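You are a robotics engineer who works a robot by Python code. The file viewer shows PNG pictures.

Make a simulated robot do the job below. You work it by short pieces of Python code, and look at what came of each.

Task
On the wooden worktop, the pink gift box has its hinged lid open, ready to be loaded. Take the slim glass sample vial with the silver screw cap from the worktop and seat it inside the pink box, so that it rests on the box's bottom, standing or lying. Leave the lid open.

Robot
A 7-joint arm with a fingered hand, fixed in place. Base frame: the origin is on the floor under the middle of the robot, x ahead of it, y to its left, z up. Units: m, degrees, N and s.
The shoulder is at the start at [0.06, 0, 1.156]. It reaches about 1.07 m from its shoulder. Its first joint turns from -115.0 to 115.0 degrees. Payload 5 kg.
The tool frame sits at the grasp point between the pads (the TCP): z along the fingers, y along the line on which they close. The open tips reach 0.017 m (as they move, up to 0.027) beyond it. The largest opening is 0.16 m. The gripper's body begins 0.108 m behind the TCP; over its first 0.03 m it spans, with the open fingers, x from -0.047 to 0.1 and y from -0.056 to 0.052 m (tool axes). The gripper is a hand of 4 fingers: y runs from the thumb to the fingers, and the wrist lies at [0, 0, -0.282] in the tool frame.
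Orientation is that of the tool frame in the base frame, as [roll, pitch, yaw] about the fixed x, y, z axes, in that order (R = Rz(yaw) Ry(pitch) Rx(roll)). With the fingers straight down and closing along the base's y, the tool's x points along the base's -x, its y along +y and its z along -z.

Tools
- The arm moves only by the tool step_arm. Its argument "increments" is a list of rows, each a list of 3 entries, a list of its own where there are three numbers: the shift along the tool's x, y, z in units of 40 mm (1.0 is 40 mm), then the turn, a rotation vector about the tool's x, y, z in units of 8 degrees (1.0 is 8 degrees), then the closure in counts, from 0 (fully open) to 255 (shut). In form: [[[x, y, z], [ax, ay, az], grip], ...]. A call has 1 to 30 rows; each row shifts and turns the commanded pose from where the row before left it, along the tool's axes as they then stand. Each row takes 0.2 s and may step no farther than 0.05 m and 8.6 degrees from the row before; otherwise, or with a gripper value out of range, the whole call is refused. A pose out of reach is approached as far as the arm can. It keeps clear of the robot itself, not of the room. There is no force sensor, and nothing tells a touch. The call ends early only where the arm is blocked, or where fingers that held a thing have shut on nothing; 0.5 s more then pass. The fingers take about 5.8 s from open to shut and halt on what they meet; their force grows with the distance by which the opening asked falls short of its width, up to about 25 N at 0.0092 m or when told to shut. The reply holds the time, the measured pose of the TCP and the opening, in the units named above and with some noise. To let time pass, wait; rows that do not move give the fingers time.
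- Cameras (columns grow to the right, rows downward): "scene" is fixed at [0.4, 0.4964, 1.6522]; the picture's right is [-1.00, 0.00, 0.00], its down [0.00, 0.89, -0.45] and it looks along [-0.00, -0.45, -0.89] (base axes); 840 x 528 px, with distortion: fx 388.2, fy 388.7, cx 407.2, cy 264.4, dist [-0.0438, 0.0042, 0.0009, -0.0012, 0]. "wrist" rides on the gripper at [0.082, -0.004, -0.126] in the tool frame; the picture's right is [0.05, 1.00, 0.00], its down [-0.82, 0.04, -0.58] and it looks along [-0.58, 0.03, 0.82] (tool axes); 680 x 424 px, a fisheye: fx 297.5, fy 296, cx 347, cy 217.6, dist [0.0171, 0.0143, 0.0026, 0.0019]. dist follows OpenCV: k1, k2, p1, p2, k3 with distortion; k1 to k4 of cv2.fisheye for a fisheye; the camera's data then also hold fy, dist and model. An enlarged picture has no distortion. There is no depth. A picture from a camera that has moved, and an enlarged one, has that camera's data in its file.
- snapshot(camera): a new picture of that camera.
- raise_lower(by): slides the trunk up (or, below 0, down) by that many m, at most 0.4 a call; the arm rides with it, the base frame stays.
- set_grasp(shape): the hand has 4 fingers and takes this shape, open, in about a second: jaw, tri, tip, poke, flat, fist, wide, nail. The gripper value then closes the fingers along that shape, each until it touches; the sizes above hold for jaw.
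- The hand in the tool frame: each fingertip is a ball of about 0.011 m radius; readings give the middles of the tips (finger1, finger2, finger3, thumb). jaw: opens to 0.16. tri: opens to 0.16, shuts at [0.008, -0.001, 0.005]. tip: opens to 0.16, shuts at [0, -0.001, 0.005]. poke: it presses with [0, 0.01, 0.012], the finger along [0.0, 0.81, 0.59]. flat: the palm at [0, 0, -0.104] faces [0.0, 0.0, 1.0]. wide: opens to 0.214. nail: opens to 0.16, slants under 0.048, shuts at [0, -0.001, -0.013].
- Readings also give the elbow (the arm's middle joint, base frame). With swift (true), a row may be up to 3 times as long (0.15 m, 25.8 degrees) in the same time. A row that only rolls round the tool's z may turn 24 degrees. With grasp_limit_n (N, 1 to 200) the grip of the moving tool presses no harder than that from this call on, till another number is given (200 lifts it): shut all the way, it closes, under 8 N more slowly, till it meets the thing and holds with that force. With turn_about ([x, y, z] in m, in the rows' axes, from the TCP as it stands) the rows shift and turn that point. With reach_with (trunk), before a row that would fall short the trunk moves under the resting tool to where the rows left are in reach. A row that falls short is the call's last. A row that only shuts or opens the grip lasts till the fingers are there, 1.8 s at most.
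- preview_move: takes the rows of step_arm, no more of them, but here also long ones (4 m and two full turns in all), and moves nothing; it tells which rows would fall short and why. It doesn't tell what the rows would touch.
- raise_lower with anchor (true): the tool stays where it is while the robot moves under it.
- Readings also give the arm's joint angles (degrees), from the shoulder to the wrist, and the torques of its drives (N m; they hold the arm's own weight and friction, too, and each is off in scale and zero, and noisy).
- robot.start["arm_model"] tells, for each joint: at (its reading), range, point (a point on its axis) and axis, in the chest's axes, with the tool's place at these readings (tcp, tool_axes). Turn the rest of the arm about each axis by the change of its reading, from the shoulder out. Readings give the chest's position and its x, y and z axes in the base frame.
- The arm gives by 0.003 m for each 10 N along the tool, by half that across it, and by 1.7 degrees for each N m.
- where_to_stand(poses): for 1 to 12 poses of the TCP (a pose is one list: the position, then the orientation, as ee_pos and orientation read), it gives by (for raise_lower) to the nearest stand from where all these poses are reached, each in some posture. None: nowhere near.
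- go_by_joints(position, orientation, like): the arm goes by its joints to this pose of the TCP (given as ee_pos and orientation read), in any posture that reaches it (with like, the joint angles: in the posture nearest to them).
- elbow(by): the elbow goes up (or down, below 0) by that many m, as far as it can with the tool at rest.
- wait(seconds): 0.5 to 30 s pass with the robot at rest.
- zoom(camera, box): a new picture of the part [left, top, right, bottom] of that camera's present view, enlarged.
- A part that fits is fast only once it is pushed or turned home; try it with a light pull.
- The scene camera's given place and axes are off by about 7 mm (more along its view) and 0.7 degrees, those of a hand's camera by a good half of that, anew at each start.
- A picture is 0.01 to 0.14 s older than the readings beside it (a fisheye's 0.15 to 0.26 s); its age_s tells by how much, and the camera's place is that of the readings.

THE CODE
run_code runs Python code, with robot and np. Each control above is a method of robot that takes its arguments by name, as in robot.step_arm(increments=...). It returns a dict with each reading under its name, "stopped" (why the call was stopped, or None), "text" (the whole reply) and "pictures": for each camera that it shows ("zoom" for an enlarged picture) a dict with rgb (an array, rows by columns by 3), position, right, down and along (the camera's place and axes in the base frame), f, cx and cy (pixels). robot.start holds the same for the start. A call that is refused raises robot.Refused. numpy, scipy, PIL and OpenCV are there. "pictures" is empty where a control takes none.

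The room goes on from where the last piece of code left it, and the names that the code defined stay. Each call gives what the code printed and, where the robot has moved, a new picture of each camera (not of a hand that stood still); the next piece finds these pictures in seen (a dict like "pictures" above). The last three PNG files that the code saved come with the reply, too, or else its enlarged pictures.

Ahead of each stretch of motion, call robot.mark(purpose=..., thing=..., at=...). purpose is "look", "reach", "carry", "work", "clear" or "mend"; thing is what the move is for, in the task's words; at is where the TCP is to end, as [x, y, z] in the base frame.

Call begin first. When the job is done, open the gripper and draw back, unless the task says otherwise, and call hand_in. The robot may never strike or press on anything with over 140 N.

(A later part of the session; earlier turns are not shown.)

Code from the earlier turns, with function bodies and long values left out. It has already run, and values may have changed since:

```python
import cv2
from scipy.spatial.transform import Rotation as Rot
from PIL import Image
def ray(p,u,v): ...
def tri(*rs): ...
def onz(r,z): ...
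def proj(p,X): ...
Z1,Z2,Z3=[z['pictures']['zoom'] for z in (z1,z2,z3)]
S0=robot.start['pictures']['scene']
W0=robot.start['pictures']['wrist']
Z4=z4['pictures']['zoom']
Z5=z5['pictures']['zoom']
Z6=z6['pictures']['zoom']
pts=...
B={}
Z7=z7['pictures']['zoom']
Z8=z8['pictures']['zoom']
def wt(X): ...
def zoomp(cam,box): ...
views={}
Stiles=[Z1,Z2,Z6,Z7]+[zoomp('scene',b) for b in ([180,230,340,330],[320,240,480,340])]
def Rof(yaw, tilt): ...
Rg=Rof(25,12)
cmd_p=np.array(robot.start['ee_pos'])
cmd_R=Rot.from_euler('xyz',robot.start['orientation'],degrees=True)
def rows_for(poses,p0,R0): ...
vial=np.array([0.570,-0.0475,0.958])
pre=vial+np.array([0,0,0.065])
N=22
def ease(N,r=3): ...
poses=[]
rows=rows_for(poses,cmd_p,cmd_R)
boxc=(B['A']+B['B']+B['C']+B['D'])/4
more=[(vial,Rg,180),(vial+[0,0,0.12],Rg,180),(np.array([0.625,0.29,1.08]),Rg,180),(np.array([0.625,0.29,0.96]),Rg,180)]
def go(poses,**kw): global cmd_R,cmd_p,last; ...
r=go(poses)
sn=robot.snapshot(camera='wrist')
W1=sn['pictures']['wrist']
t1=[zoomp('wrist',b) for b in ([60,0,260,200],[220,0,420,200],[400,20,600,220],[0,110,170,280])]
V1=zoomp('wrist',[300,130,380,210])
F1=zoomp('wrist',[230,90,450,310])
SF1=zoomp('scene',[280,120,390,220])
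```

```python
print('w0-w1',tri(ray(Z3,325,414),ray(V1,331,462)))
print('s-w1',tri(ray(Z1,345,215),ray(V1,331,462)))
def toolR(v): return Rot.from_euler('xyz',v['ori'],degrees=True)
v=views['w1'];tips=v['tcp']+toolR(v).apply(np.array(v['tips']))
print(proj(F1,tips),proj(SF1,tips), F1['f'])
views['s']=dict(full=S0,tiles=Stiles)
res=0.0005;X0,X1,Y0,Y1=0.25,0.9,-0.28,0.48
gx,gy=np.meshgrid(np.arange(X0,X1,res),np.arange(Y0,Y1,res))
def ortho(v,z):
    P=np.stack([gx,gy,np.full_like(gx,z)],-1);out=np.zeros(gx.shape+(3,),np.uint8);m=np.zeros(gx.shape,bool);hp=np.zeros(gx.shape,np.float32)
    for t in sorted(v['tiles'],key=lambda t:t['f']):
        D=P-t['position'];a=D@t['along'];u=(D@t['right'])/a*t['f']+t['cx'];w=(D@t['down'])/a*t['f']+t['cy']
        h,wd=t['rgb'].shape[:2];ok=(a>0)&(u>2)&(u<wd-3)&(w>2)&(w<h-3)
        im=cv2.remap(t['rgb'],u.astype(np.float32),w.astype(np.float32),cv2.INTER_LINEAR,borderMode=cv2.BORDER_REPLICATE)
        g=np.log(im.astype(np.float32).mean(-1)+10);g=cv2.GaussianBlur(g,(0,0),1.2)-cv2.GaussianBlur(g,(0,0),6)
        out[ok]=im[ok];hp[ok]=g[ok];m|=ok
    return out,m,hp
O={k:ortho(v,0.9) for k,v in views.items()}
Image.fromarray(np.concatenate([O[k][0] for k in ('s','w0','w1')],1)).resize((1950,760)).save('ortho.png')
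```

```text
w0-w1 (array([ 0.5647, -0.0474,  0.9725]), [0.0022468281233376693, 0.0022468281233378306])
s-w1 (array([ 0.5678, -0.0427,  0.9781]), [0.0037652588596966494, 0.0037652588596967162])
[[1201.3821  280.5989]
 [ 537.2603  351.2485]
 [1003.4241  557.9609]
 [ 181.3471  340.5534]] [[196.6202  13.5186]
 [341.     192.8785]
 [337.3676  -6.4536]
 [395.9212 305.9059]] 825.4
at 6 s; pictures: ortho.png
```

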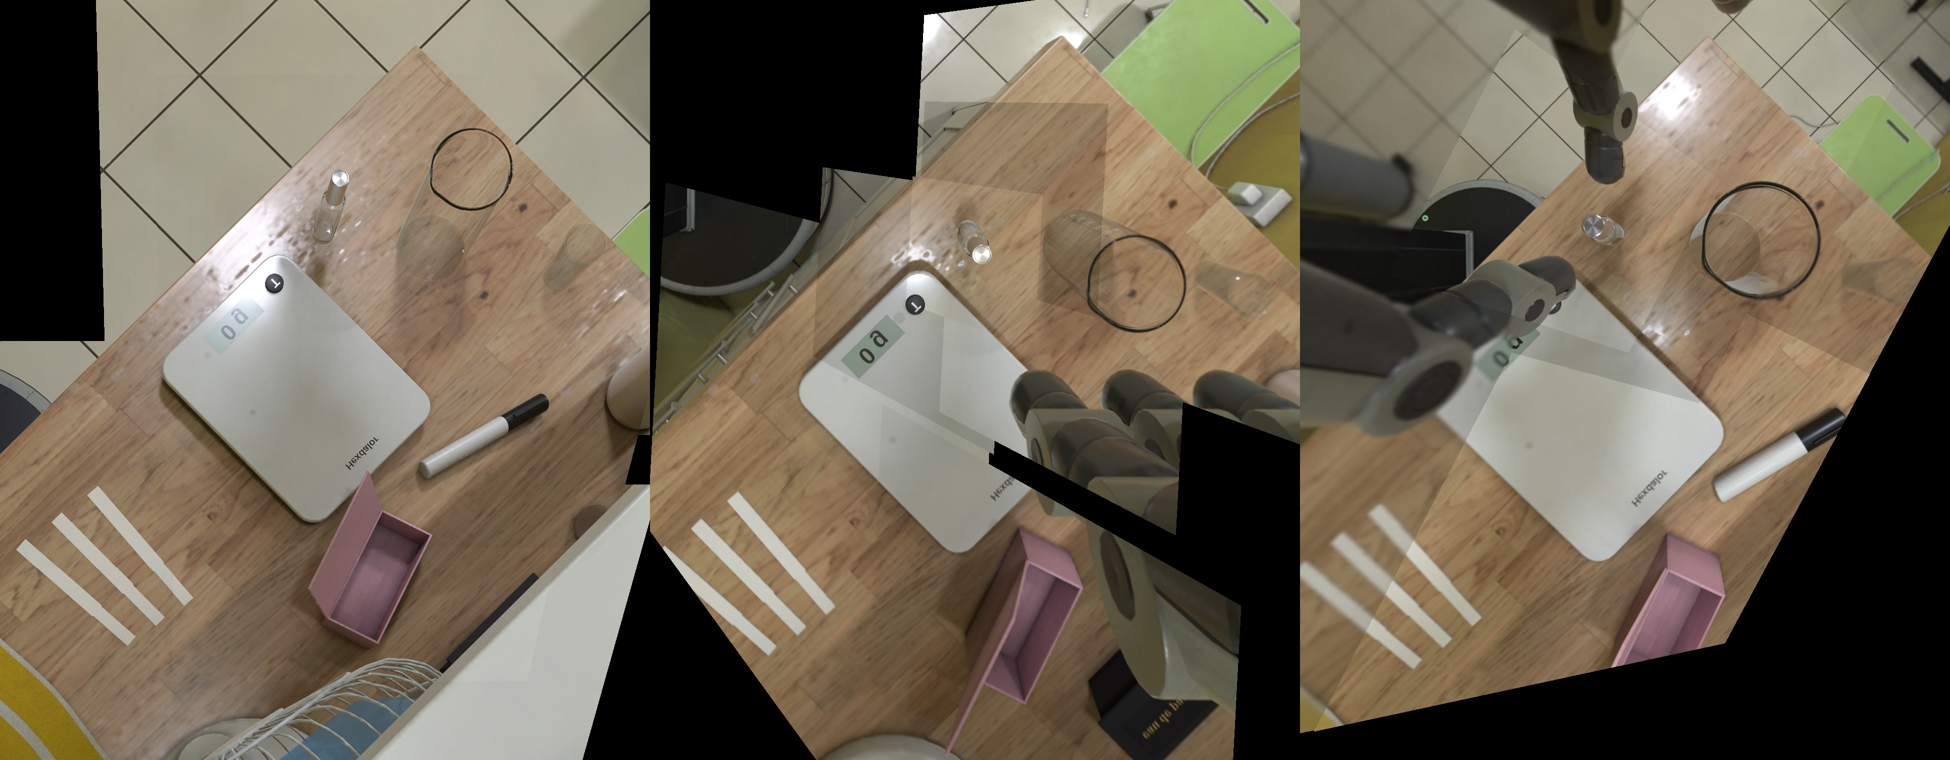

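```python
from scipy.optimize import least_squares
zo=0.912
def woodmask(o):
    hsv=cv2.cvtColor(o[0],cv2.COLOR_RGB2HSV);return o[1]&(hsv[...,0]>6)&(hsv[...,0]<20)&(hsv[...,1]>50)&(hsv[...,2]>60)
def match(a,b,h=36,s=36,step=40,th=0.55):
    out=[];ma,mb=woodmask(O[a]),woodmask(O[b])
    for i in range(h+s,gx.shape[0]-h-s,step):
        for j in range(h+s,gx.shape[1]-h-s,step):
            if ma[i-h:i+h,j-h:j+h].mean()<0.97 or mb[i-h:i+h,j-h:j+h].mean()<0.97: continue
            c=cv2.matchTemplate(O[b][2][i-h-s:i+h+s,j-h-s:j+h+s],O[a][2][i-h:i+h,j-h:j+h],cv2.TM_CCOEFF_NORMED)
            _,mx,_,(u,w)=cv2.minMaxLoc(c)
            if mx>th and 0<u<2*s and 0<w<2*s:
                Pa=np.array([gx[i,j],gy[i,j],zo]);out.append((a,b,Pa,Pa+res*np.array([u-s,w-s,0])))
    return out
O={k:ortho(v,zo) for k,v in views.items()}
M=[]
for a,b in (('s','w0'),('s','w1'),('w0','w1')):
    m=match(a,b);print(a,b,len(m));M+=m
def corr(k,o,d,x):
    if k=='s': return o+x[0:3],Rot.from_rotvec(x[3:6]).apply(d)
    R=toolR(views[k]);i=13+6*int(k[1:])
    return o+R.apply(x[6:9])+x[i:i+3],Rot.from_rotvec(R.apply(x[9:12])+x[i+3:i+6]).apply(d)
free=[[('s',ray(Z1,345,215)),('w0',ray(Z3,325,414)),('w1',ray(V1,331,462))]]+[[('s',ray(Z2,*a)),('w0',ray(Z4,*b))] for a,b in pts.values()]
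known=[]
def fit():
    nw=len(views)-1
    G={}
    for a,b,Pa,Pb in M: G.setdefault((a,b),[]).append((Pa,Pb))
    G={k:np.array(v) for k,v in G.items()}
    def f(x):
        r=[x[0:3]/0.006,x[3:6]/0.009,x[6:9]/0.003,x[9:12]/0.005,x[13:]/np.tile([0.0004]*3+[0.001]*3,nw)]
        for (a,b),PP in G.items():
            Q=[]
            for k,P in ((a,PP[:,0]),(b,PP[:,1])):
                o=views[k]['full']['position'];o2,d=corr(k,o,P-o,x);Q.append(o2+d*((x[12]-o2[2])/d[:,2:3]))
            e=(Q[0]-Q[1])[:,:2].ravel()/0.001;r.append(np.sign(e)*np.sqrt(np.log1p(e**2)))
        for obs in free:
            rs=[corr(k,*q,x) for k,q in obs];X,_=tri(*rs)
            for o,d in rs: r.append(np.cross(X-o,d)/0.0007)
        for k,q,X,sg in known:
            o,d=corr(k,*q,x);r.append(np.cross(X-o,d)/sg)
        return np.concatenate(r)
    x0=np.zeros(13+6*nw);x0[12]=zo
    s=least_squares(f,x0,x_scale=0.001);sd=np.sqrt(np.diag(np.linalg.inv(s.jac.T@s.jac)))
    print('x',s.x,'\nsd',sd[:13],'rms',np.sqrt(np.mean(s.fun**2)));return s.x
x=fit()
for nme,obs in zip(['cap']+list(pts),free): print(nme,tri(*[corr(k,*q,x) for k,q in obs]))
def cam(k,t,x):
    t=dict(t);o,A=corr(k,t['position'],np.array([t['right'],t['down'],t['along']]),x);t['position']=o;t['right'],t['down'],t['along']=A;return t
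def drawballs(t,Ps,r=0.011,col=(255,0,0),im=None):
    im=t['rgb'].copy() if im is None else im
    for P in Ps:
        d=P-t['position'];d/=np.linalg.norm(d);a=np.cross(d,[1,0,0.1]);a/=np.linalg.norm(a);b=np.cross(d,a)
        th=np.linspace(0,2*np.pi,60);uv=proj(t,P+r*(np.outer(np.cos(th),a)+np.outer(np.sin(th),b)))
        cv2.polylines(im,[np.round(uv).astype(np.int32)],True,col,1,cv2.LINE_AA)
    return im
Image.fromarray(drawballs(cam('w1',F1,x),tips)).save('a.png')
Image.fromarray(drawballs(cam('s',SF1,x),tips)).save('b.png')
v0=views['w0'];tips0=v0['tcp']+toolR(v0).apply(np.array(v0['tips']))
Image.fromarray(drawballs(cam('s',Z8,x),tips0)).save('c.png')
```

```text
s w0 122
s w1 107
w0 w1 87
x [-0.0028  0.0004  0.0032 -0.0064  0.     -0.007  -0.004   0.0037  0.0004
  0.0013  0.0087 -0.0027  0.9112  0.0001  0.     -0.0002  0.     -0.0003
 -0.0036 -0.     -0.      0.0002 -0.0004 -0.0009  0.0037] 
sd [0.0025 0.0026 0.0031 0.0014 0.0013 0.0037 0.0005 0.0005 0.0027 0.0009
 0.0009 0.0036 0.0031] rms 0.5733920314030201
cap (array([ 0.5654, -0.0489,  0.9799]), [0.0004300972853152136, 0.00047640518834611985, 0.0004027298602593487])
A (array([0.663 , 0.2604, 0.9416]), [0.0001274136842975936, 0.00012741368429755907])
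B (array([0.615 , 0.2372, 0.9404]), [0.0005738821219959606, 0.0005738821219958926])
C (array([0.5695, 0.3411, 0.9434]), [0.004982913892671046, 0.00498291389267105])
D (array([0.6123, 0.3644, 0.9409]), [3.839609235130073e-05, 3.8396092351477705e-05])
E (array([0.5865, 0.2225, 0.9946]), [0.00021661577090817144, 0.00021661577090850706])
F (array([0.5355, 0.3265, 0.9951]), [0.0004247699305011666, 0.000424769930501175])
Cb (array([0.5647, 0.3411, 0.9127]), [0.0005887367235802643, 0.0005887367235801753])
at 6 s; pictures: a.png, b.png, c.png
```

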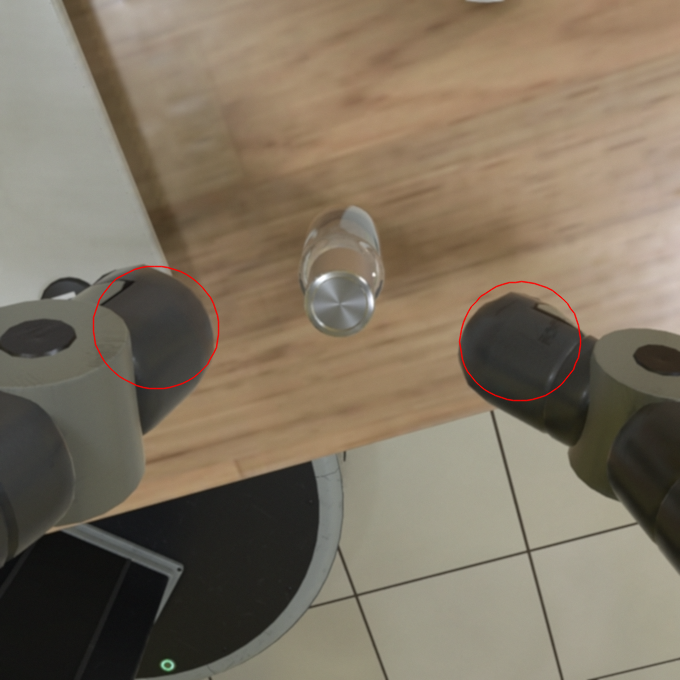

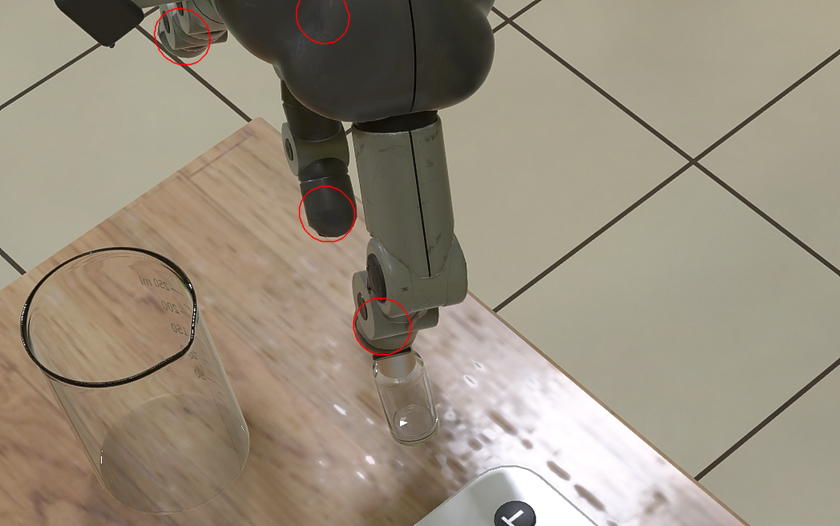

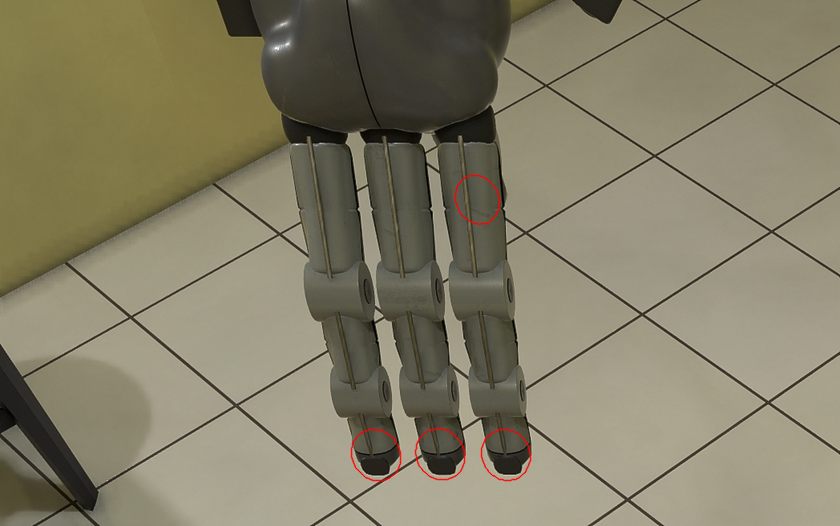

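```python
free=[o for n,o in zip(['cap']+list(pts),free) if n!='C'];names=['cap']+[n for n in pts if n!='C']
x=fit()
Q={n:tri(*[corr(k,*q,x) for k,q in obs])[0] for n,obs in zip(names,free)};print(Q)
cap=Q['cap']
Zc=cam('s',Z1,x)
for dz in (0,0.02,0.022,0.025,0.069): print(dz,proj(Zc,cap+[0,0.008,-dz]))
print('cap dia',np.linalg.norm(onz(ray(cam('w1',V1,x),226,462),cap[2])-onz(ray(cam('w1',V1,x),434,462),cap[2])))
pinch=np.array([0,-0.0015,0.005])
grasp=cap+[0,0,-0.0115]-Rg.apply(pinch);print(grasp)
off=np.array([0.0003,-0.001,0.0015])
tgt=grasp-off
p0=cmd_p.copy()
robot.mark(purpose='reach',thing='glass sample vial with the silver screw cap',at=grasp.tolist())
r=go([(p0+(tgt-p0)*np.array([min(1,1.6*s)]*2+[s]),Rg,180+15*s) for s in ease(6)])
F2=zoomp('wrist',[260,120,420,280]);SF2=zoomp('scene',[290,150,390,230])
```

```text
x [-0.0039  0.0018  0.0029 -0.0074 -0.0008 -0.0065 -0.004   0.0036  0.0003
  0.0012  0.0088 -0.0028  0.9107  0.      0.     -0.0001 -0.0001 -0.0003
 -0.0037 -0.     -0.      0.0001 -0.0004 -0.0009  0.0037] 
sd [0.0025 0.0026 0.0031 0.0014 0.0013 0.0037 0.0005 0.0005 0.0027 0.0009
 0.0009 0.0036 0.0031] rms 0.42775192708470344
{'cap': array([ 0.5653, -0.0489,  0.9795]), 'A': array([0.663 , 0.2609, 0.9412]), 'B': array([0.6149, 0.2377, 0.94  ]), 'D': array([0.6122, 0.3651, 0.9405]), 'E': array([0.5865, 0.223 , 0.9942]), 'F': array([0.5353, 0.3271, 0.9947]), 'Cb': array([0.5645, 0.3416, 0.9123])}
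0 [[341.9518 233.1007]]
0.02 [[352.6858 270.2328]]
0.022 [[353.7348 273.8619]]
0.025 [[355.3004 279.2776]]
0.069 [[377.2014 355.04  ]]
cap dia 0.016448956066606724
[ 0.565  -0.0507  0.9729]
time: 7.3
ee_pos: [0.5636, -0.051, 0.9741]
orientation: [-180.0, -11.8, 25.1]
width: 0.0362
shape: tip
fingertips: [[0.0299, 0.1223, -0.0117], [0.0004, 0.028, 0.0069], [-0.0302, 0.1217, -0.0116], [0.0007, -0.0313, 0.0037]]
joint angles: [5.4, 18.8, -4.6, 118.3, 4.4, 39.5, 33.7]
joint torques: [-0.56, -21.76, 1.09, -9.87, 0.17, -0.39, 0.11]
elbow: [0.2249, -0.0202, 1.5086]
joints allow a turn about the tool's z of: [240.0, -250.0]
trunk travel left (down, up): [-0.765, 0.225]
chest position: [-0.0001, 0.0004, 1.1551]
chest axes: [[1.0, 0.0, -0.0001], [0.0, 1.0, 0.0], [0.0001, 0.0, 1.0]]
cmd [ 0.5647 -0.0497  0.9714] [180. -12.  25.] stopped None
at 7 s; pictures: scene, wrist, 033_zoom.png, 034_zoom.png
```

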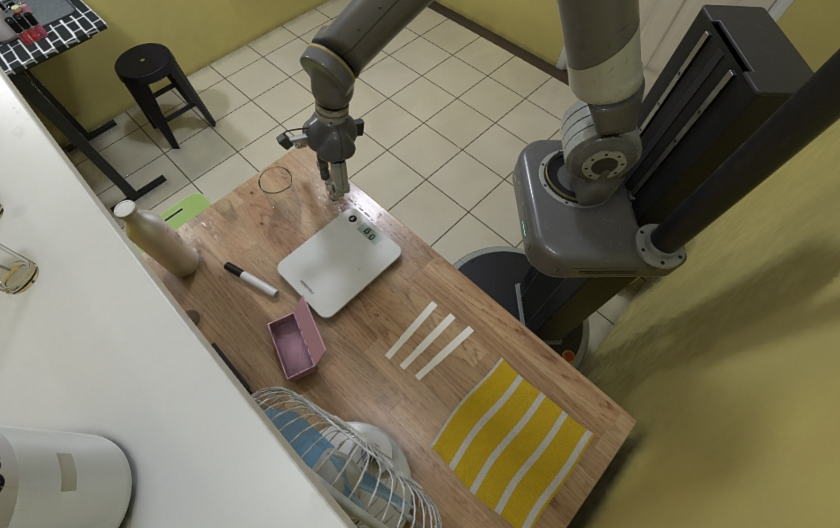

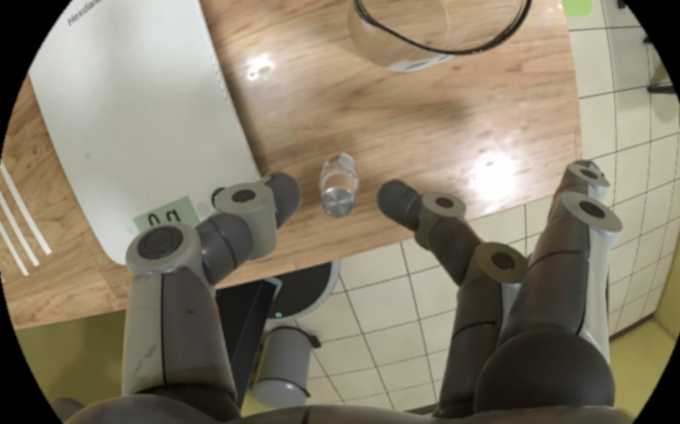

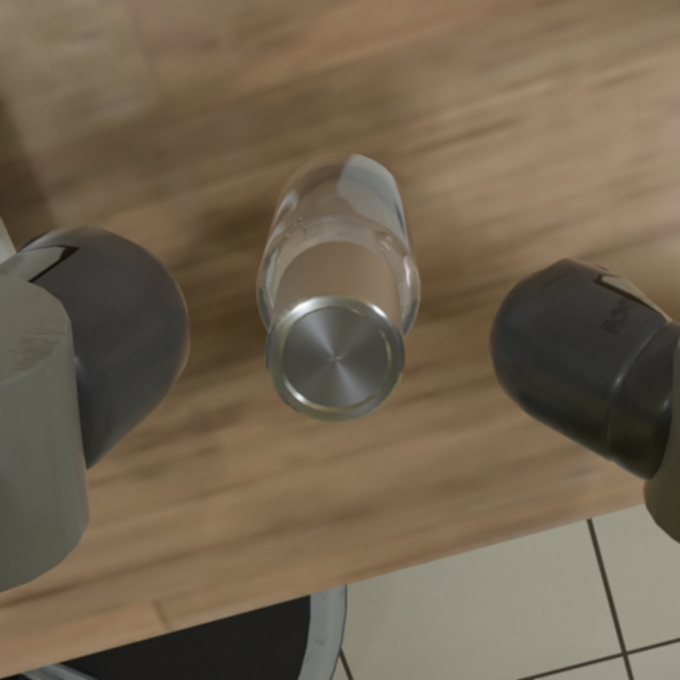

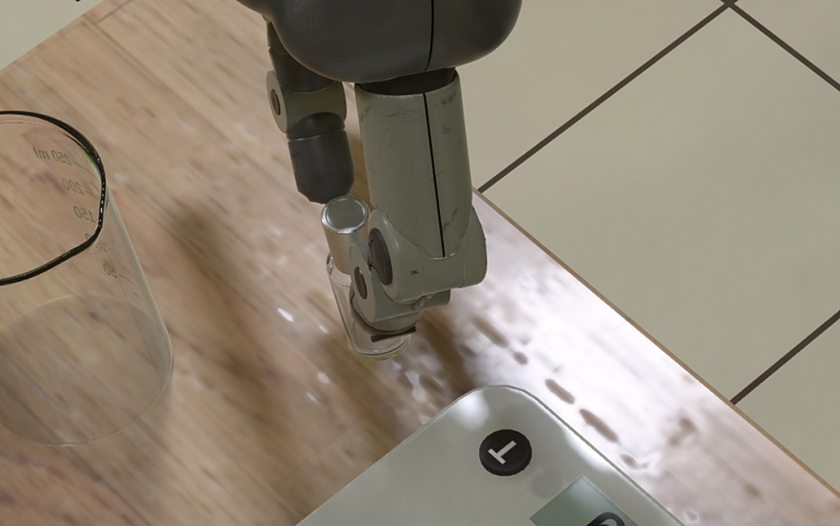

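```python
r=go([(cmd_p+np.array([0.001,0.0004,-0.0005]),Rg,205),(cmd_p+np.array([0.001,0.0004,-0.0005]),Rg,255)],grasp_limit_n=7)
F3=zoomp('wrist',[260,120,420,280]);SF3=zoomp('scene',[290,150,390,230])
```

```text
time: 9.4
ee_pos: [0.5669, -0.0495, 0.9731]
orientation: [179.9, -11.8, 25.1]
width: 0.0149
shape: tip
fingertips: [[0.0296, 0.1104, -0.0037], [-0.0001, 0.016, 0.0059], [-0.0294, 0.1098, -0.003], [0.0001, -0.019, 0.0041]]
joint angles: [5.3, 19.0, -4.5, 118.2, 4.4, 39.4, 33.9]
joint torques: [-1.25, -21.08, 0.86, -10.42, 0.2, -0.3, 0.13]
elbow: [0.2248, -0.0178, 1.5093]
joints allow a turn about the tool's z of: [240.0, -250.0]
trunk travel left (down, up): [-0.765, 0.225]
chest position: [-0.0001, 0.0004, 1.1551]
chest axes: [[1.0, 0.0, -0.0001], [0.0, 1.0, 0.0], [0.0001, 0.0, 1.0]]
cmd [ 0.5657 -0.0493  0.9709] [180. -12.  25.] stopped None
at 9 s; pictures: scene, wrist, 037_zoom.png, 038_zoom.png
```

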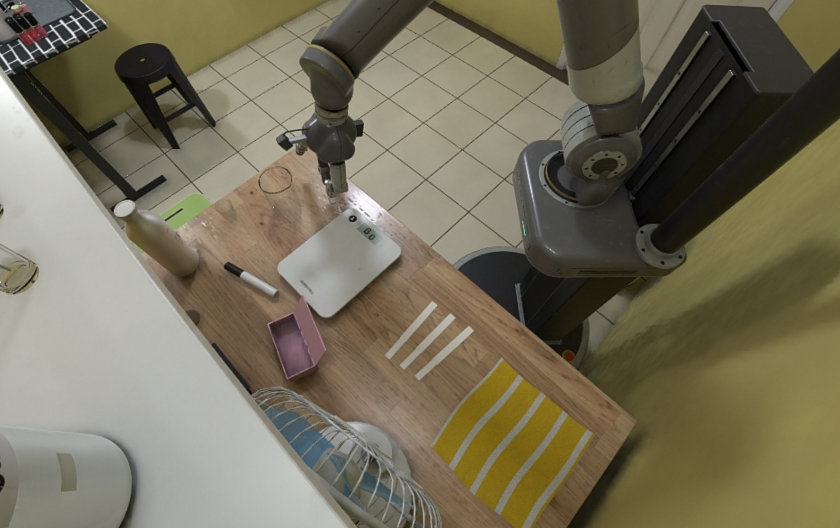

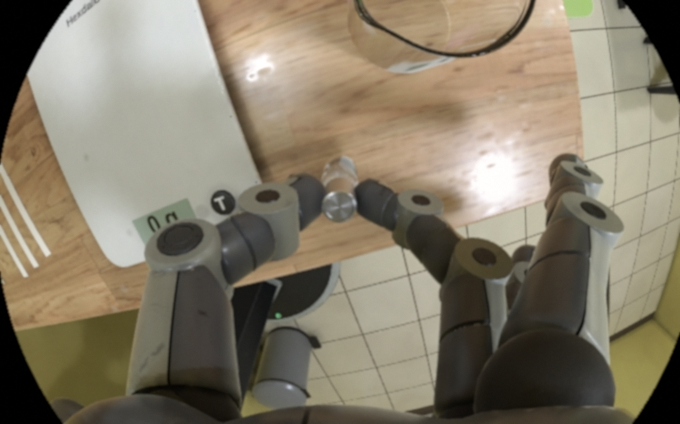

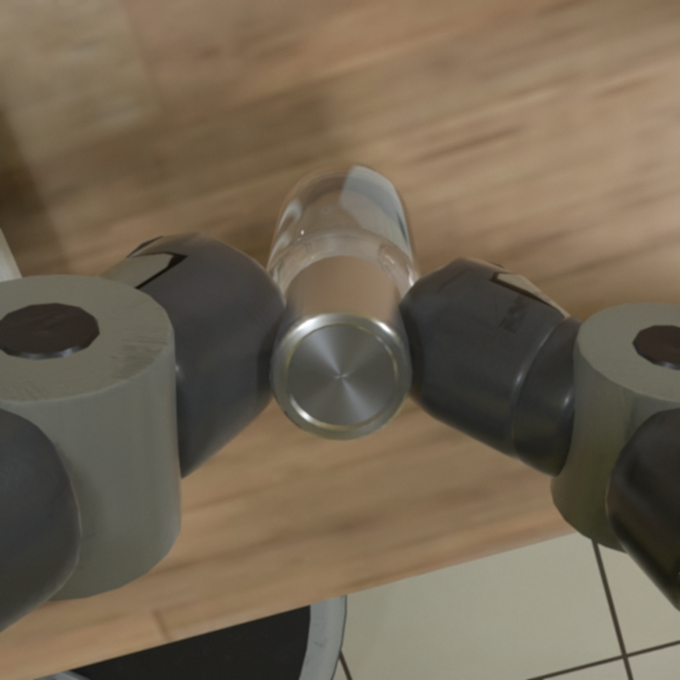

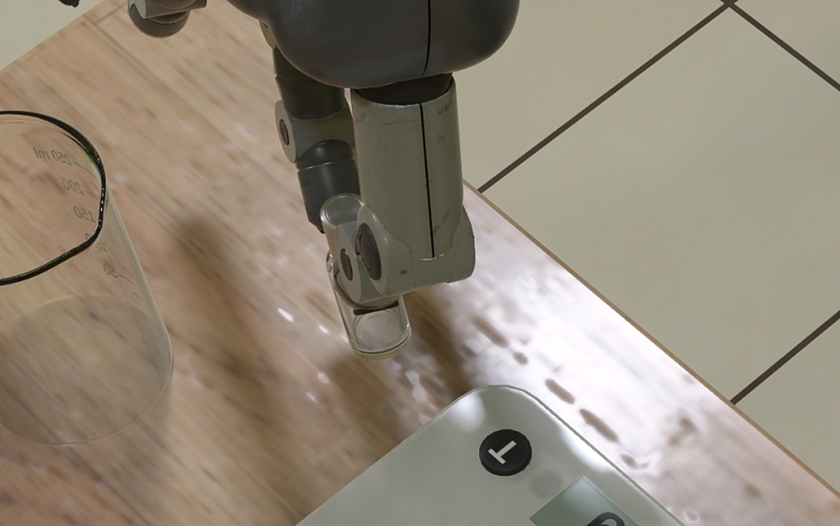

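```python
from scipy.interpolate import BSpline
grasp_meas=np.array(last['ee_pos']);grasp_cmd=cmd_p.copy()
Q['C']=Q['B']+Q['D']-Q['A'];boxc=(Q['B']+Q['D'])/2;u=(Q['D']-Q['A']);u[2]=0;u/=np.linalg.norm(u)
spot=boxc-0.010*u
place=np.array([spot[0],spot[1],grasp_meas[2]+0.003]);place[:2]-=Rg.apply(pinch)[:2];print(place)
def bpath(ctrl,N,r=3):
    ctrl=np.array(ctrl);k=min(3,len(ctrl)-1);t=np.r_[[0]*k,np.linspace(0,1,len(ctrl)-k+1),[1]*k]
    P=BSpline(t,ctrl,k)(np.linspace(0,1,500));L=np.r_[0,np.cumsum(np.linalg.norm(np.diff(P,axis=0),axis=1))]
    return [np.array([np.interp(s*L[-1],L,P[:,i]) for i in range(3)]) for s in ease(N,r)]
path=bpath([cmd_p,cmd_p+[0,0,0.05],[0.565,-0.045,1.075],[0.595,0.08,1.07],[0.648,0.2,1.05],[place[0]+0.003,place[1]-0.006,1.048],[place[0],place[1],1.022]],20)
for p in path: print(p,'idle1',p+Rg.apply([0.03,0.11,-0.003]))
print(robot.preview_move(increments=rows_for([(p,Rg,255) for p in path],cmd_p,cmd_R))['text'])
```

```text
[0.6176 0.2906 0.9761]
[ 0.5657 -0.0492  0.9789] idle1 [ 0.6382 -0.1368  0.9881]
[ 0.5657 -0.049   0.9951] idle1 [ 0.6382 -0.1365  1.0043]
[ 0.5659 -0.0473  1.0193] idle1 [ 0.6384 -0.1348  1.0285]
[ 0.5669 -0.0413  1.0427] idle1 [ 0.6394 -0.1288  1.0519]
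[ 0.5701 -0.0256  1.0604] idle1 [ 0.6426 -0.1132  1.0696]
[ 0.5753 -0.0033  1.0681] idle1 [ 0.6478 -0.0908  1.0772]
[0.5812 0.0201 1.0704] idle1 [ 0.6537 -0.0675  1.0796]
[0.5877 0.0435 1.0702] idle1 [ 0.6602 -0.0441  1.0794]
[0.5947 0.0666 1.0687] idle1 [ 0.6672 -0.0209  1.0779]
[0.6024 0.0895 1.0664] idle1 [0.6749 0.002  1.0756]
[0.6105 0.1122 1.0637] idle1 [0.6831 0.0247 1.0728]
[0.6184 0.135  1.0607] idle1 [0.6909 0.0474 1.0699]
[0.6252 0.158  1.0577] idle1 [0.6978 0.0705 1.0669]
[0.6303 0.1816 1.0549] idle1 [0.7028 0.094  1.064 ]
[0.6325 0.2056 1.0524] idle1 [0.705  0.1181 1.0616]
[0.6315 0.2297 1.0503] idle1 [0.704  0.1422 1.0594]
[0.628  0.2535 1.0469] idle1 [0.7005 0.1659 1.0561]
[0.6227 0.2759 1.0397] idle1 [0.6952 0.1884 1.0488]
[0.6189 0.2876 1.0294] idle1 [0.6914 0.2    1.0385]
[0.6176 0.2906 1.022 ] idle1 [0.6902 0.203  1.0312]
every row is in reach
fingertips at the last pose, as now bent (base frame): [[0.69, 0.202, 1.032], [0.626, 0.275, 1.017], [0.637, 0.178, 1.02], [0.611, 0.307, 1.019]]
at 9 s; pictures: scene, wrist
```

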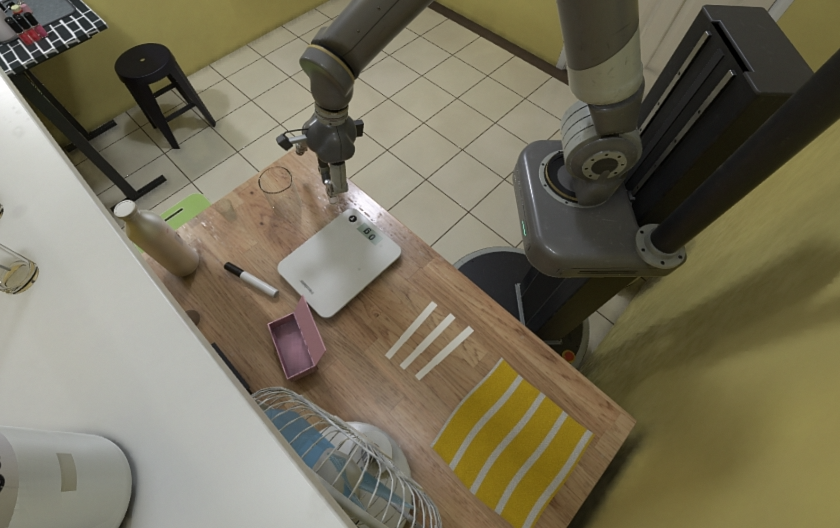

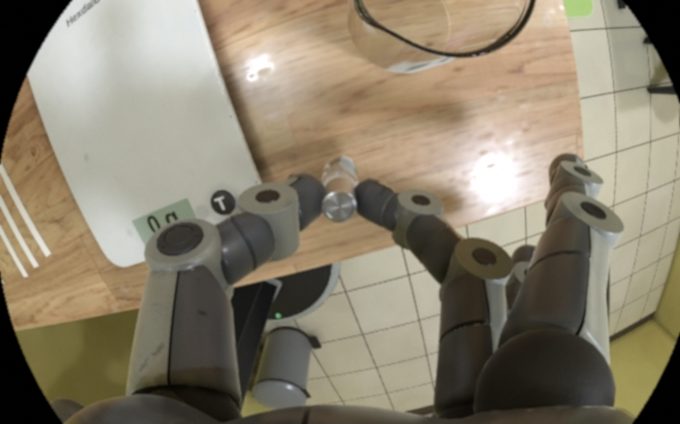

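```python
robot.mark(purpose='carry',thing='glass sample vial into the pink gift box',at=place.tolist())
r=go([(p,Rg,255) for p in path])
W2=robot.snapshot(camera='wrist')['pictures']['wrist']
t2=[zoomp('wrist',b) for b in ([60,0,260,200],[220,0,420,200],[400,0,600,200],[340,180,560,400],[160,200,380,420])]
G2=zoomp('wrist',[190,50,470,330]);F4=zoomp('wrist',[260,120,420,280]);SF4=zoomp('scene',[240,280,360,400])
views['w2']=dict(tcp=np.array(last['ee_pos']),ori=last['orientation'],tips=last['fingertips'],full=W2,tiles=t2+[G2])
```

```text
time: 13.8
ee_pos: [0.6181, 0.2895, 1.0243]
orientation: [-179.9, -12.2, 24.8]
width: 0.0149
shape: tip
fingertips: [[0.0302, 0.0946, 0.0044], [-0.0001, 0.016, 0.0059], [-0.029, 0.0952, 0.005], [0.0001, -0.019, 0.0041]]
joint angles: [-28.1, 28.0, -0.6, 94.8, -14.1, 52.5, 79.0]
joint torques: [-0.59, -27.42, 0.98, -11.16, 0.02, -0.45, 0.04]
elbow: [0.2505, 0.1004, 1.4802]
joints allow a turn about the tool's z of: [190.0, -280.0]
trunk travel left (down, up): [-0.765, 0.225]
chest position: [0.0001, 0.0007, 1.1551]
chest axes: [[1.0, 0.0, -0.0002], [0.0, 1.0, -0.0002], [0.0002, 0.0002, 1.0]]
cmd [0.6176 0.2906 1.022 ] [180. -12.  25.] stopped None
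at 14 s; pictures: scene, wrist, 049_zoom.png, 050_zoom.png, 051_zoom.png
```

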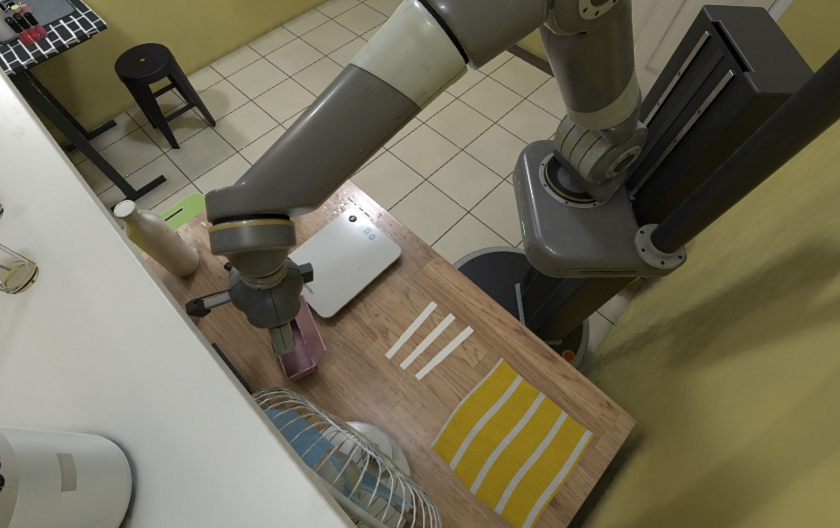

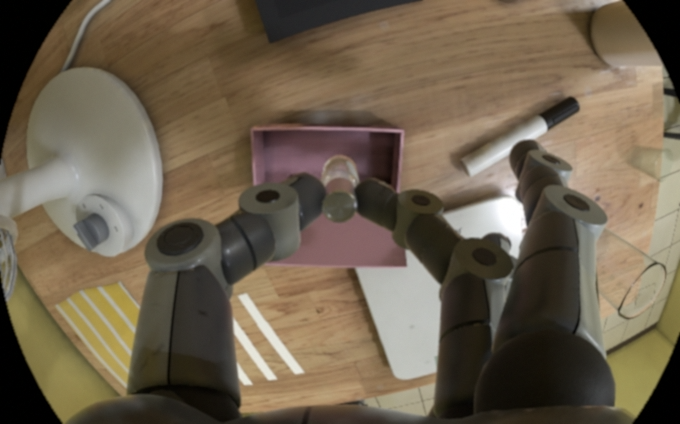

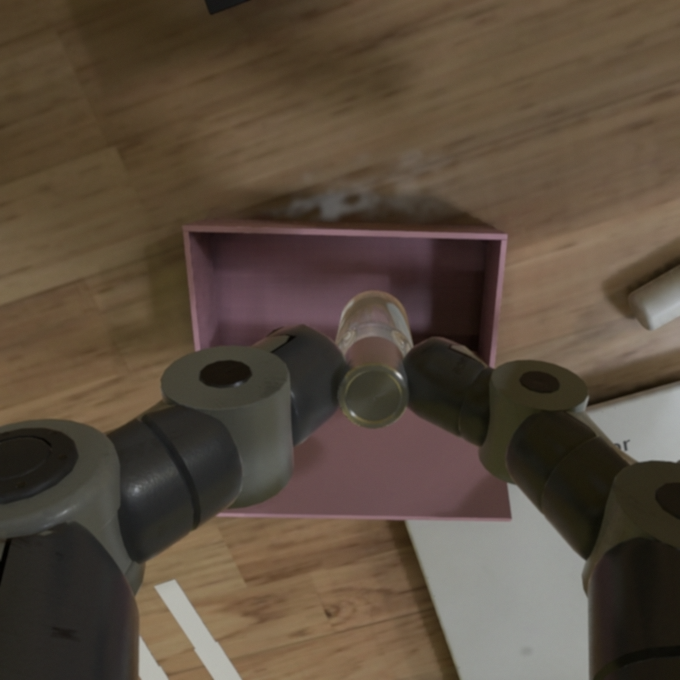

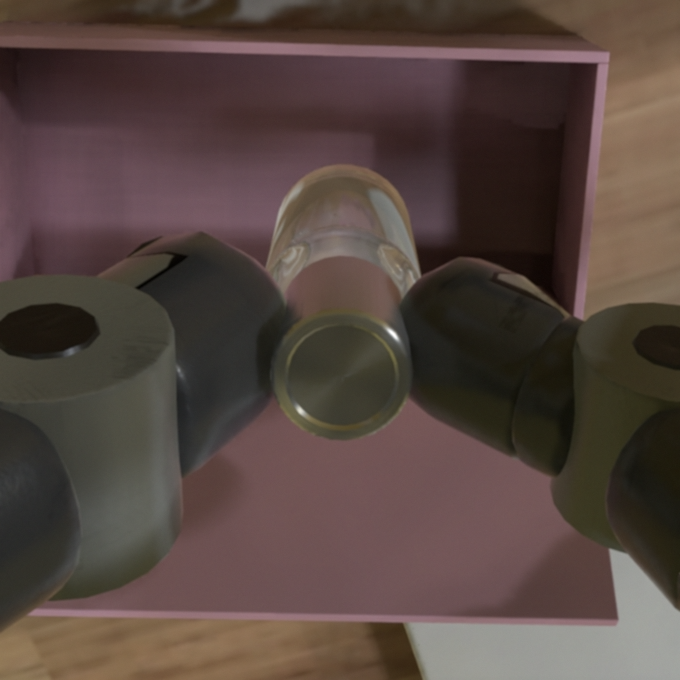

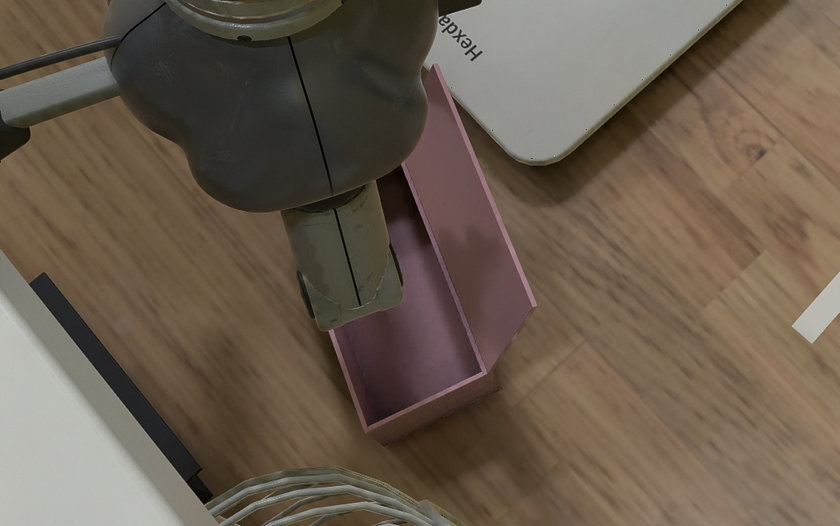

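```python
O['w2']=ortho(views['w2'],zo)
for a,b in (('s','w2'),('w0','w2'),('w1','w2')):
    m=match(a,b);print(a,b,len(m));M+=m
free[names.index('A')].append(('w2',ray(F4,609,52)))
free[names.index('D')].append(('w2',ray(G2,182,225)))
free[names.index('E')].append(('w2',ray(F4,618,622)))
x=fit()
Q={n:tri(*[corr(k,*q,x) for k,q in obs]) for n,obs in zip(names,free)}
for n in Q: print(n,Q[n])
Q={n:v[0] for n,v in Q.items()};Q['C']=Q['B']+Q['D']-Q['A']
u=Q['D']-Q['A'];u[2]=0;u/=np.linalg.norm(u);w=np.array([u[1],-u[0],0])
def zat(r,P):
    o,d=r;t=((P-o)[:2]@d[:2])/(d[:2]@d[:2]);return o+t*d
t=0.0025
print('floorB w2',zat(ray(cam('w2',F4,x),555,255),Q['B']+t*u+t*w),Q['B']+t*u+t*w)
print('floorC w2',zat(ray(cam('w2',F4,x),32,232),Q['C']-t*u+t*w),Q['C']-t*u+t*w)
print('floorA s',zat(ray(cam('s',Z2,x),305,211),Q['A']+t*u-t*w),Q['A']+t*u-t*w)
print('floorD w0',zat(ray(cam('w0',Z4,x),351,354),Q['D']-t*u-t*w),Q['D']-t*u-t*w)
print('floorB tri',tri(ray(cam('w2',F4,x),555,255),ray(cam('s',Z2,x),405,167)))
v=views['w2'];pc=v['tcp']+toolR(v).apply(pinch);c=(Q['B']+Q['D'])/2
print('pinch rel box centre',(pc-c)@u,(pc-c)@w)
H=zoomp('wrist',[245,115,410,215])
Image.fromarray(np.clip(H['rgb'].astype(float)*2.2,0,255).astype(np.uint8)).resize((1100,int(1100*H['rgb'].shape[0]/H['rgb'].shape[1]))).save('a.png');print(H['rgb'].shape)
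Image.fromarray(np.clip(Z2['rgb'][120:460,260:520].astype(float)*2,0,255).astype(np.uint8)).resize((780,1020),Image.LANCZOS).save('b.png')
```

```text
s w2 114
w0 w2 57
w1 w2 50
x [-0.0032  0.0009  0.0016 -0.0077 -0.001  -0.0066 -0.0036  0.0036  0.0001
  0.0008  0.007  -0.0018  0.9107  0.0001  0.0001 -0.0006 -0.001   0.0003
 -0.0035 -0.     -0.0003 -0.0003 -0.0004 -0.0024  0.0045 -0.0001  0.0002
  0.0009 -0.0011  0.0018 -0.0013] 
sd [0.0013 0.0012 0.0028 0.0011 0.0011 0.0017 0.0005 0.0004 0.0027 0.0007
 0.0007 0.0017 0.0028] rms 0.4219077093741001
cap (array([ 0.5656, -0.0491,  0.9794]), [0.0003750921783205734, 0.00041863393438034677, 0.0004687217144739383])
A (array([0.6636, 0.2602, 0.9411]), [0.0003036096372342934, 0.0003068575288451535, 0.0005613701786868691])
B (array([0.6153, 0.237 , 0.94  ]), [0.0004515344491970332, 0.00045153444919703565])
D (array([0.6126, 0.3644, 0.9405]), [0.00032399736241553304, 0.00022654468219747624, 0.00023140572978114647])
E (array([0.5868, 0.2221, 0.9943]), [0.0005116752448612685, 0.00024187742538404831, 0.00038349989955077885])
F (array([0.5357, 0.3263, 0.9947]), [0.0005565051742835663, 0.0005565051742840255])
Cb (array([0.565 , 0.3408, 0.9123]), [0.0004323832561201816, 0.00043238325612003674])
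floorB w2 [0.6208 0.2378 0.8993] [0.6164 0.2404 0.94  ]
floorC w2 [0.5698 0.3457 0.8971] [0.5676 0.3401 0.9394]
floorA s [0.6603 0.2614 0.9159] [0.6603 0.2613 0.9411]
floorD w0 [0.6118 0.3609 0.9149] [0.6115 0.361  0.9405]
floorB tri (array([0.6213, 0.2377, 0.9035]), [0.001161894212116259, 0.0011618942121163869])
pinch rel box centre -0.010411427449767573 -0.0001023016702472284
(680, 680, 3)
at 14 s; pictures: a.png, b.png
```

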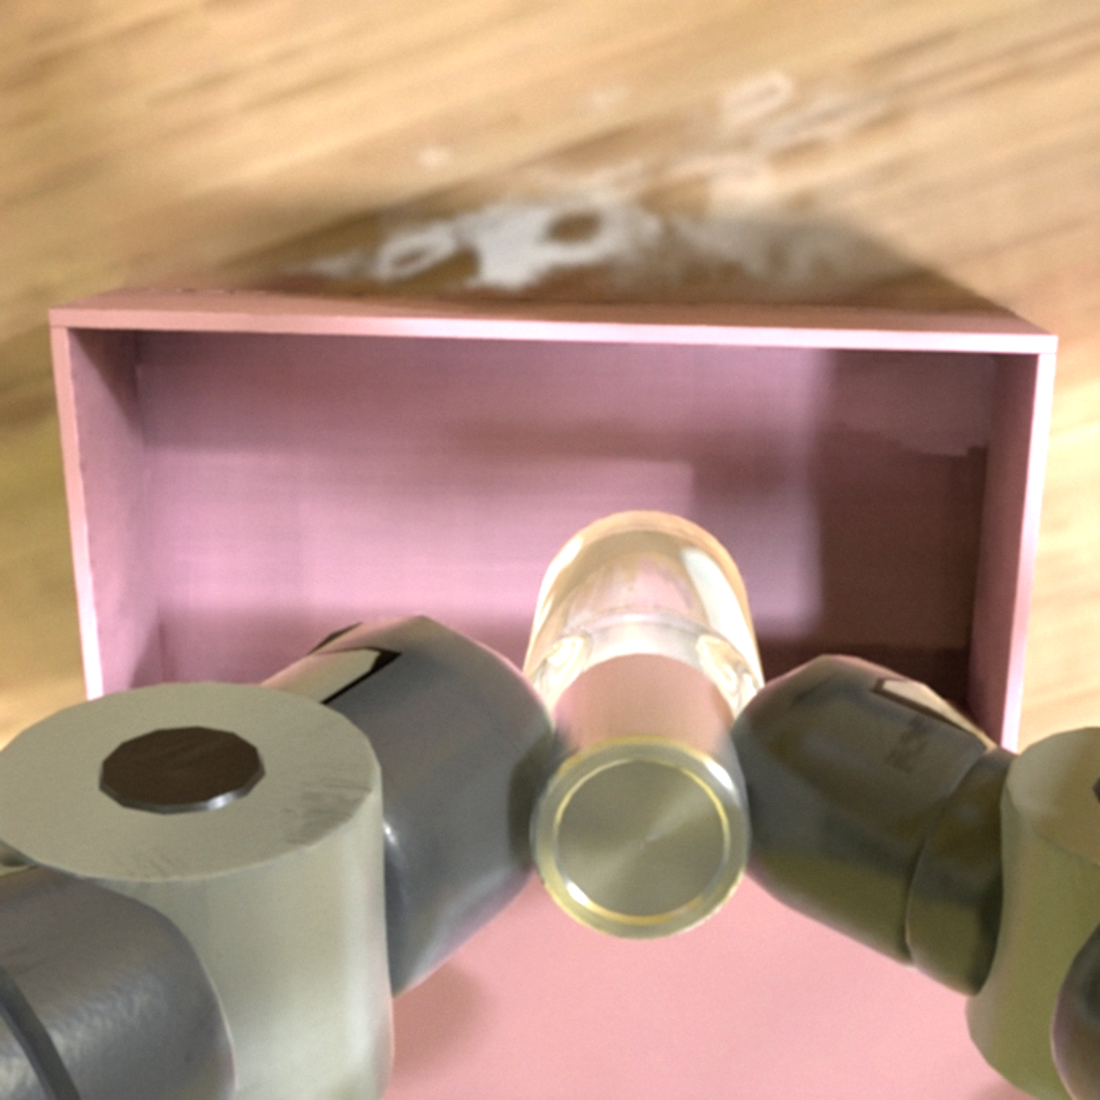

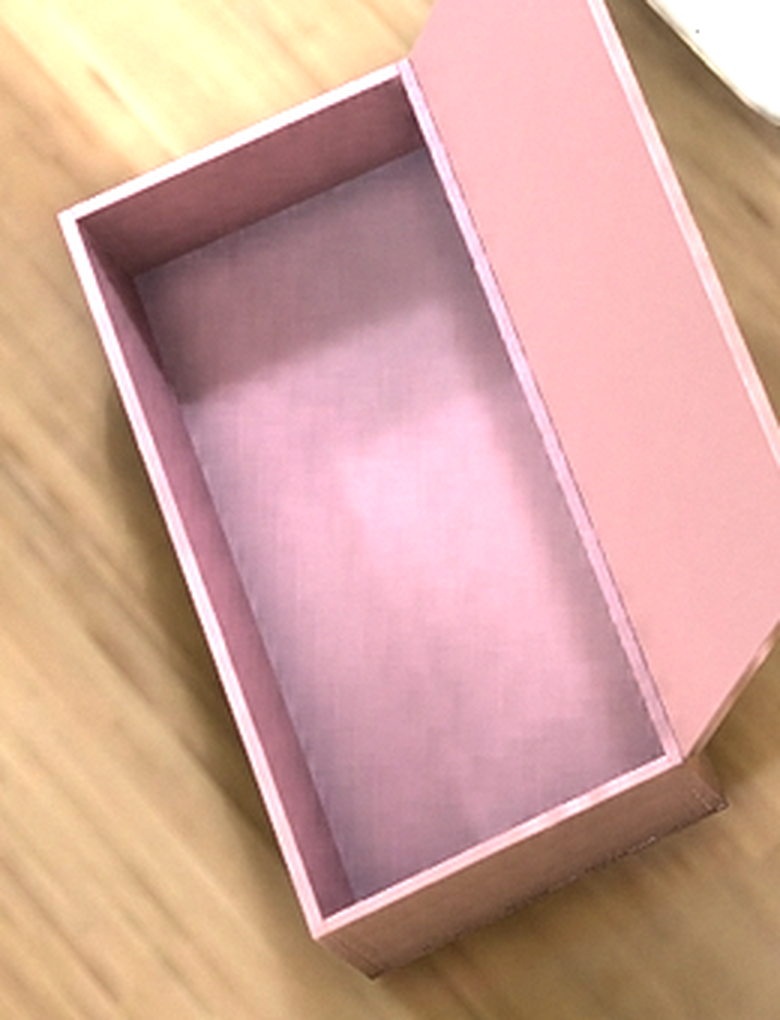

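```python
p0=cmd_p.copy();zend=grasp_cmd[2]+0.002
zs=[1.015,1.003,0.991,0.982,0.977,0.9745,zend]
r=go([(np.array([p0[0],p0[1],z]),Rg,255) for z in zs])
F5=zoomp('wrist',[260,120,420,280]);G5=zoomp('wrist',[190,50,470,330]);SF5=zoomp('scene',[240,280,360,400])
```

```text
time: 15.5
ee_pos: [0.6183, 0.2907, 0.9741]
orientation: [-179.9, -12.2, 24.8]
width: 0.0149
shape: tip
fingertips: [[0.0302, 0.0946, 0.0044], [-0.0001, 0.016, 0.0059], [-0.029, 0.0952, 0.005], [0.0001, -0.019, 0.0041]]
joint angles: [-27.0, 31.8, 0.9, 96.8, -13.3, 45.6, 82.0]
joint torques: [-1.2, -27.7, 0.93, -10.87, 0.02, -0.56, 0.1]
elbow: [0.2708, 0.1055, 1.4626]
joints allow a turn about the tool's z of: [170.0, -280.0]
trunk travel left (down, up): [-0.765, 0.225]
chest position: [-0.0001, 0.0006, 1.1555]
chest axes: [[1.0, 0.0, -0.0001], [0.0, 1.0, -0.0002], [0.0001, 0.0002, 1.0]]
cmd [0.6176 0.2906 0.9729] [180. -12.  25.] stopped None
at 16 s; pictures: scene, wrist, 055_zoom.png, 056_zoom.png, 057_zoom.png
```

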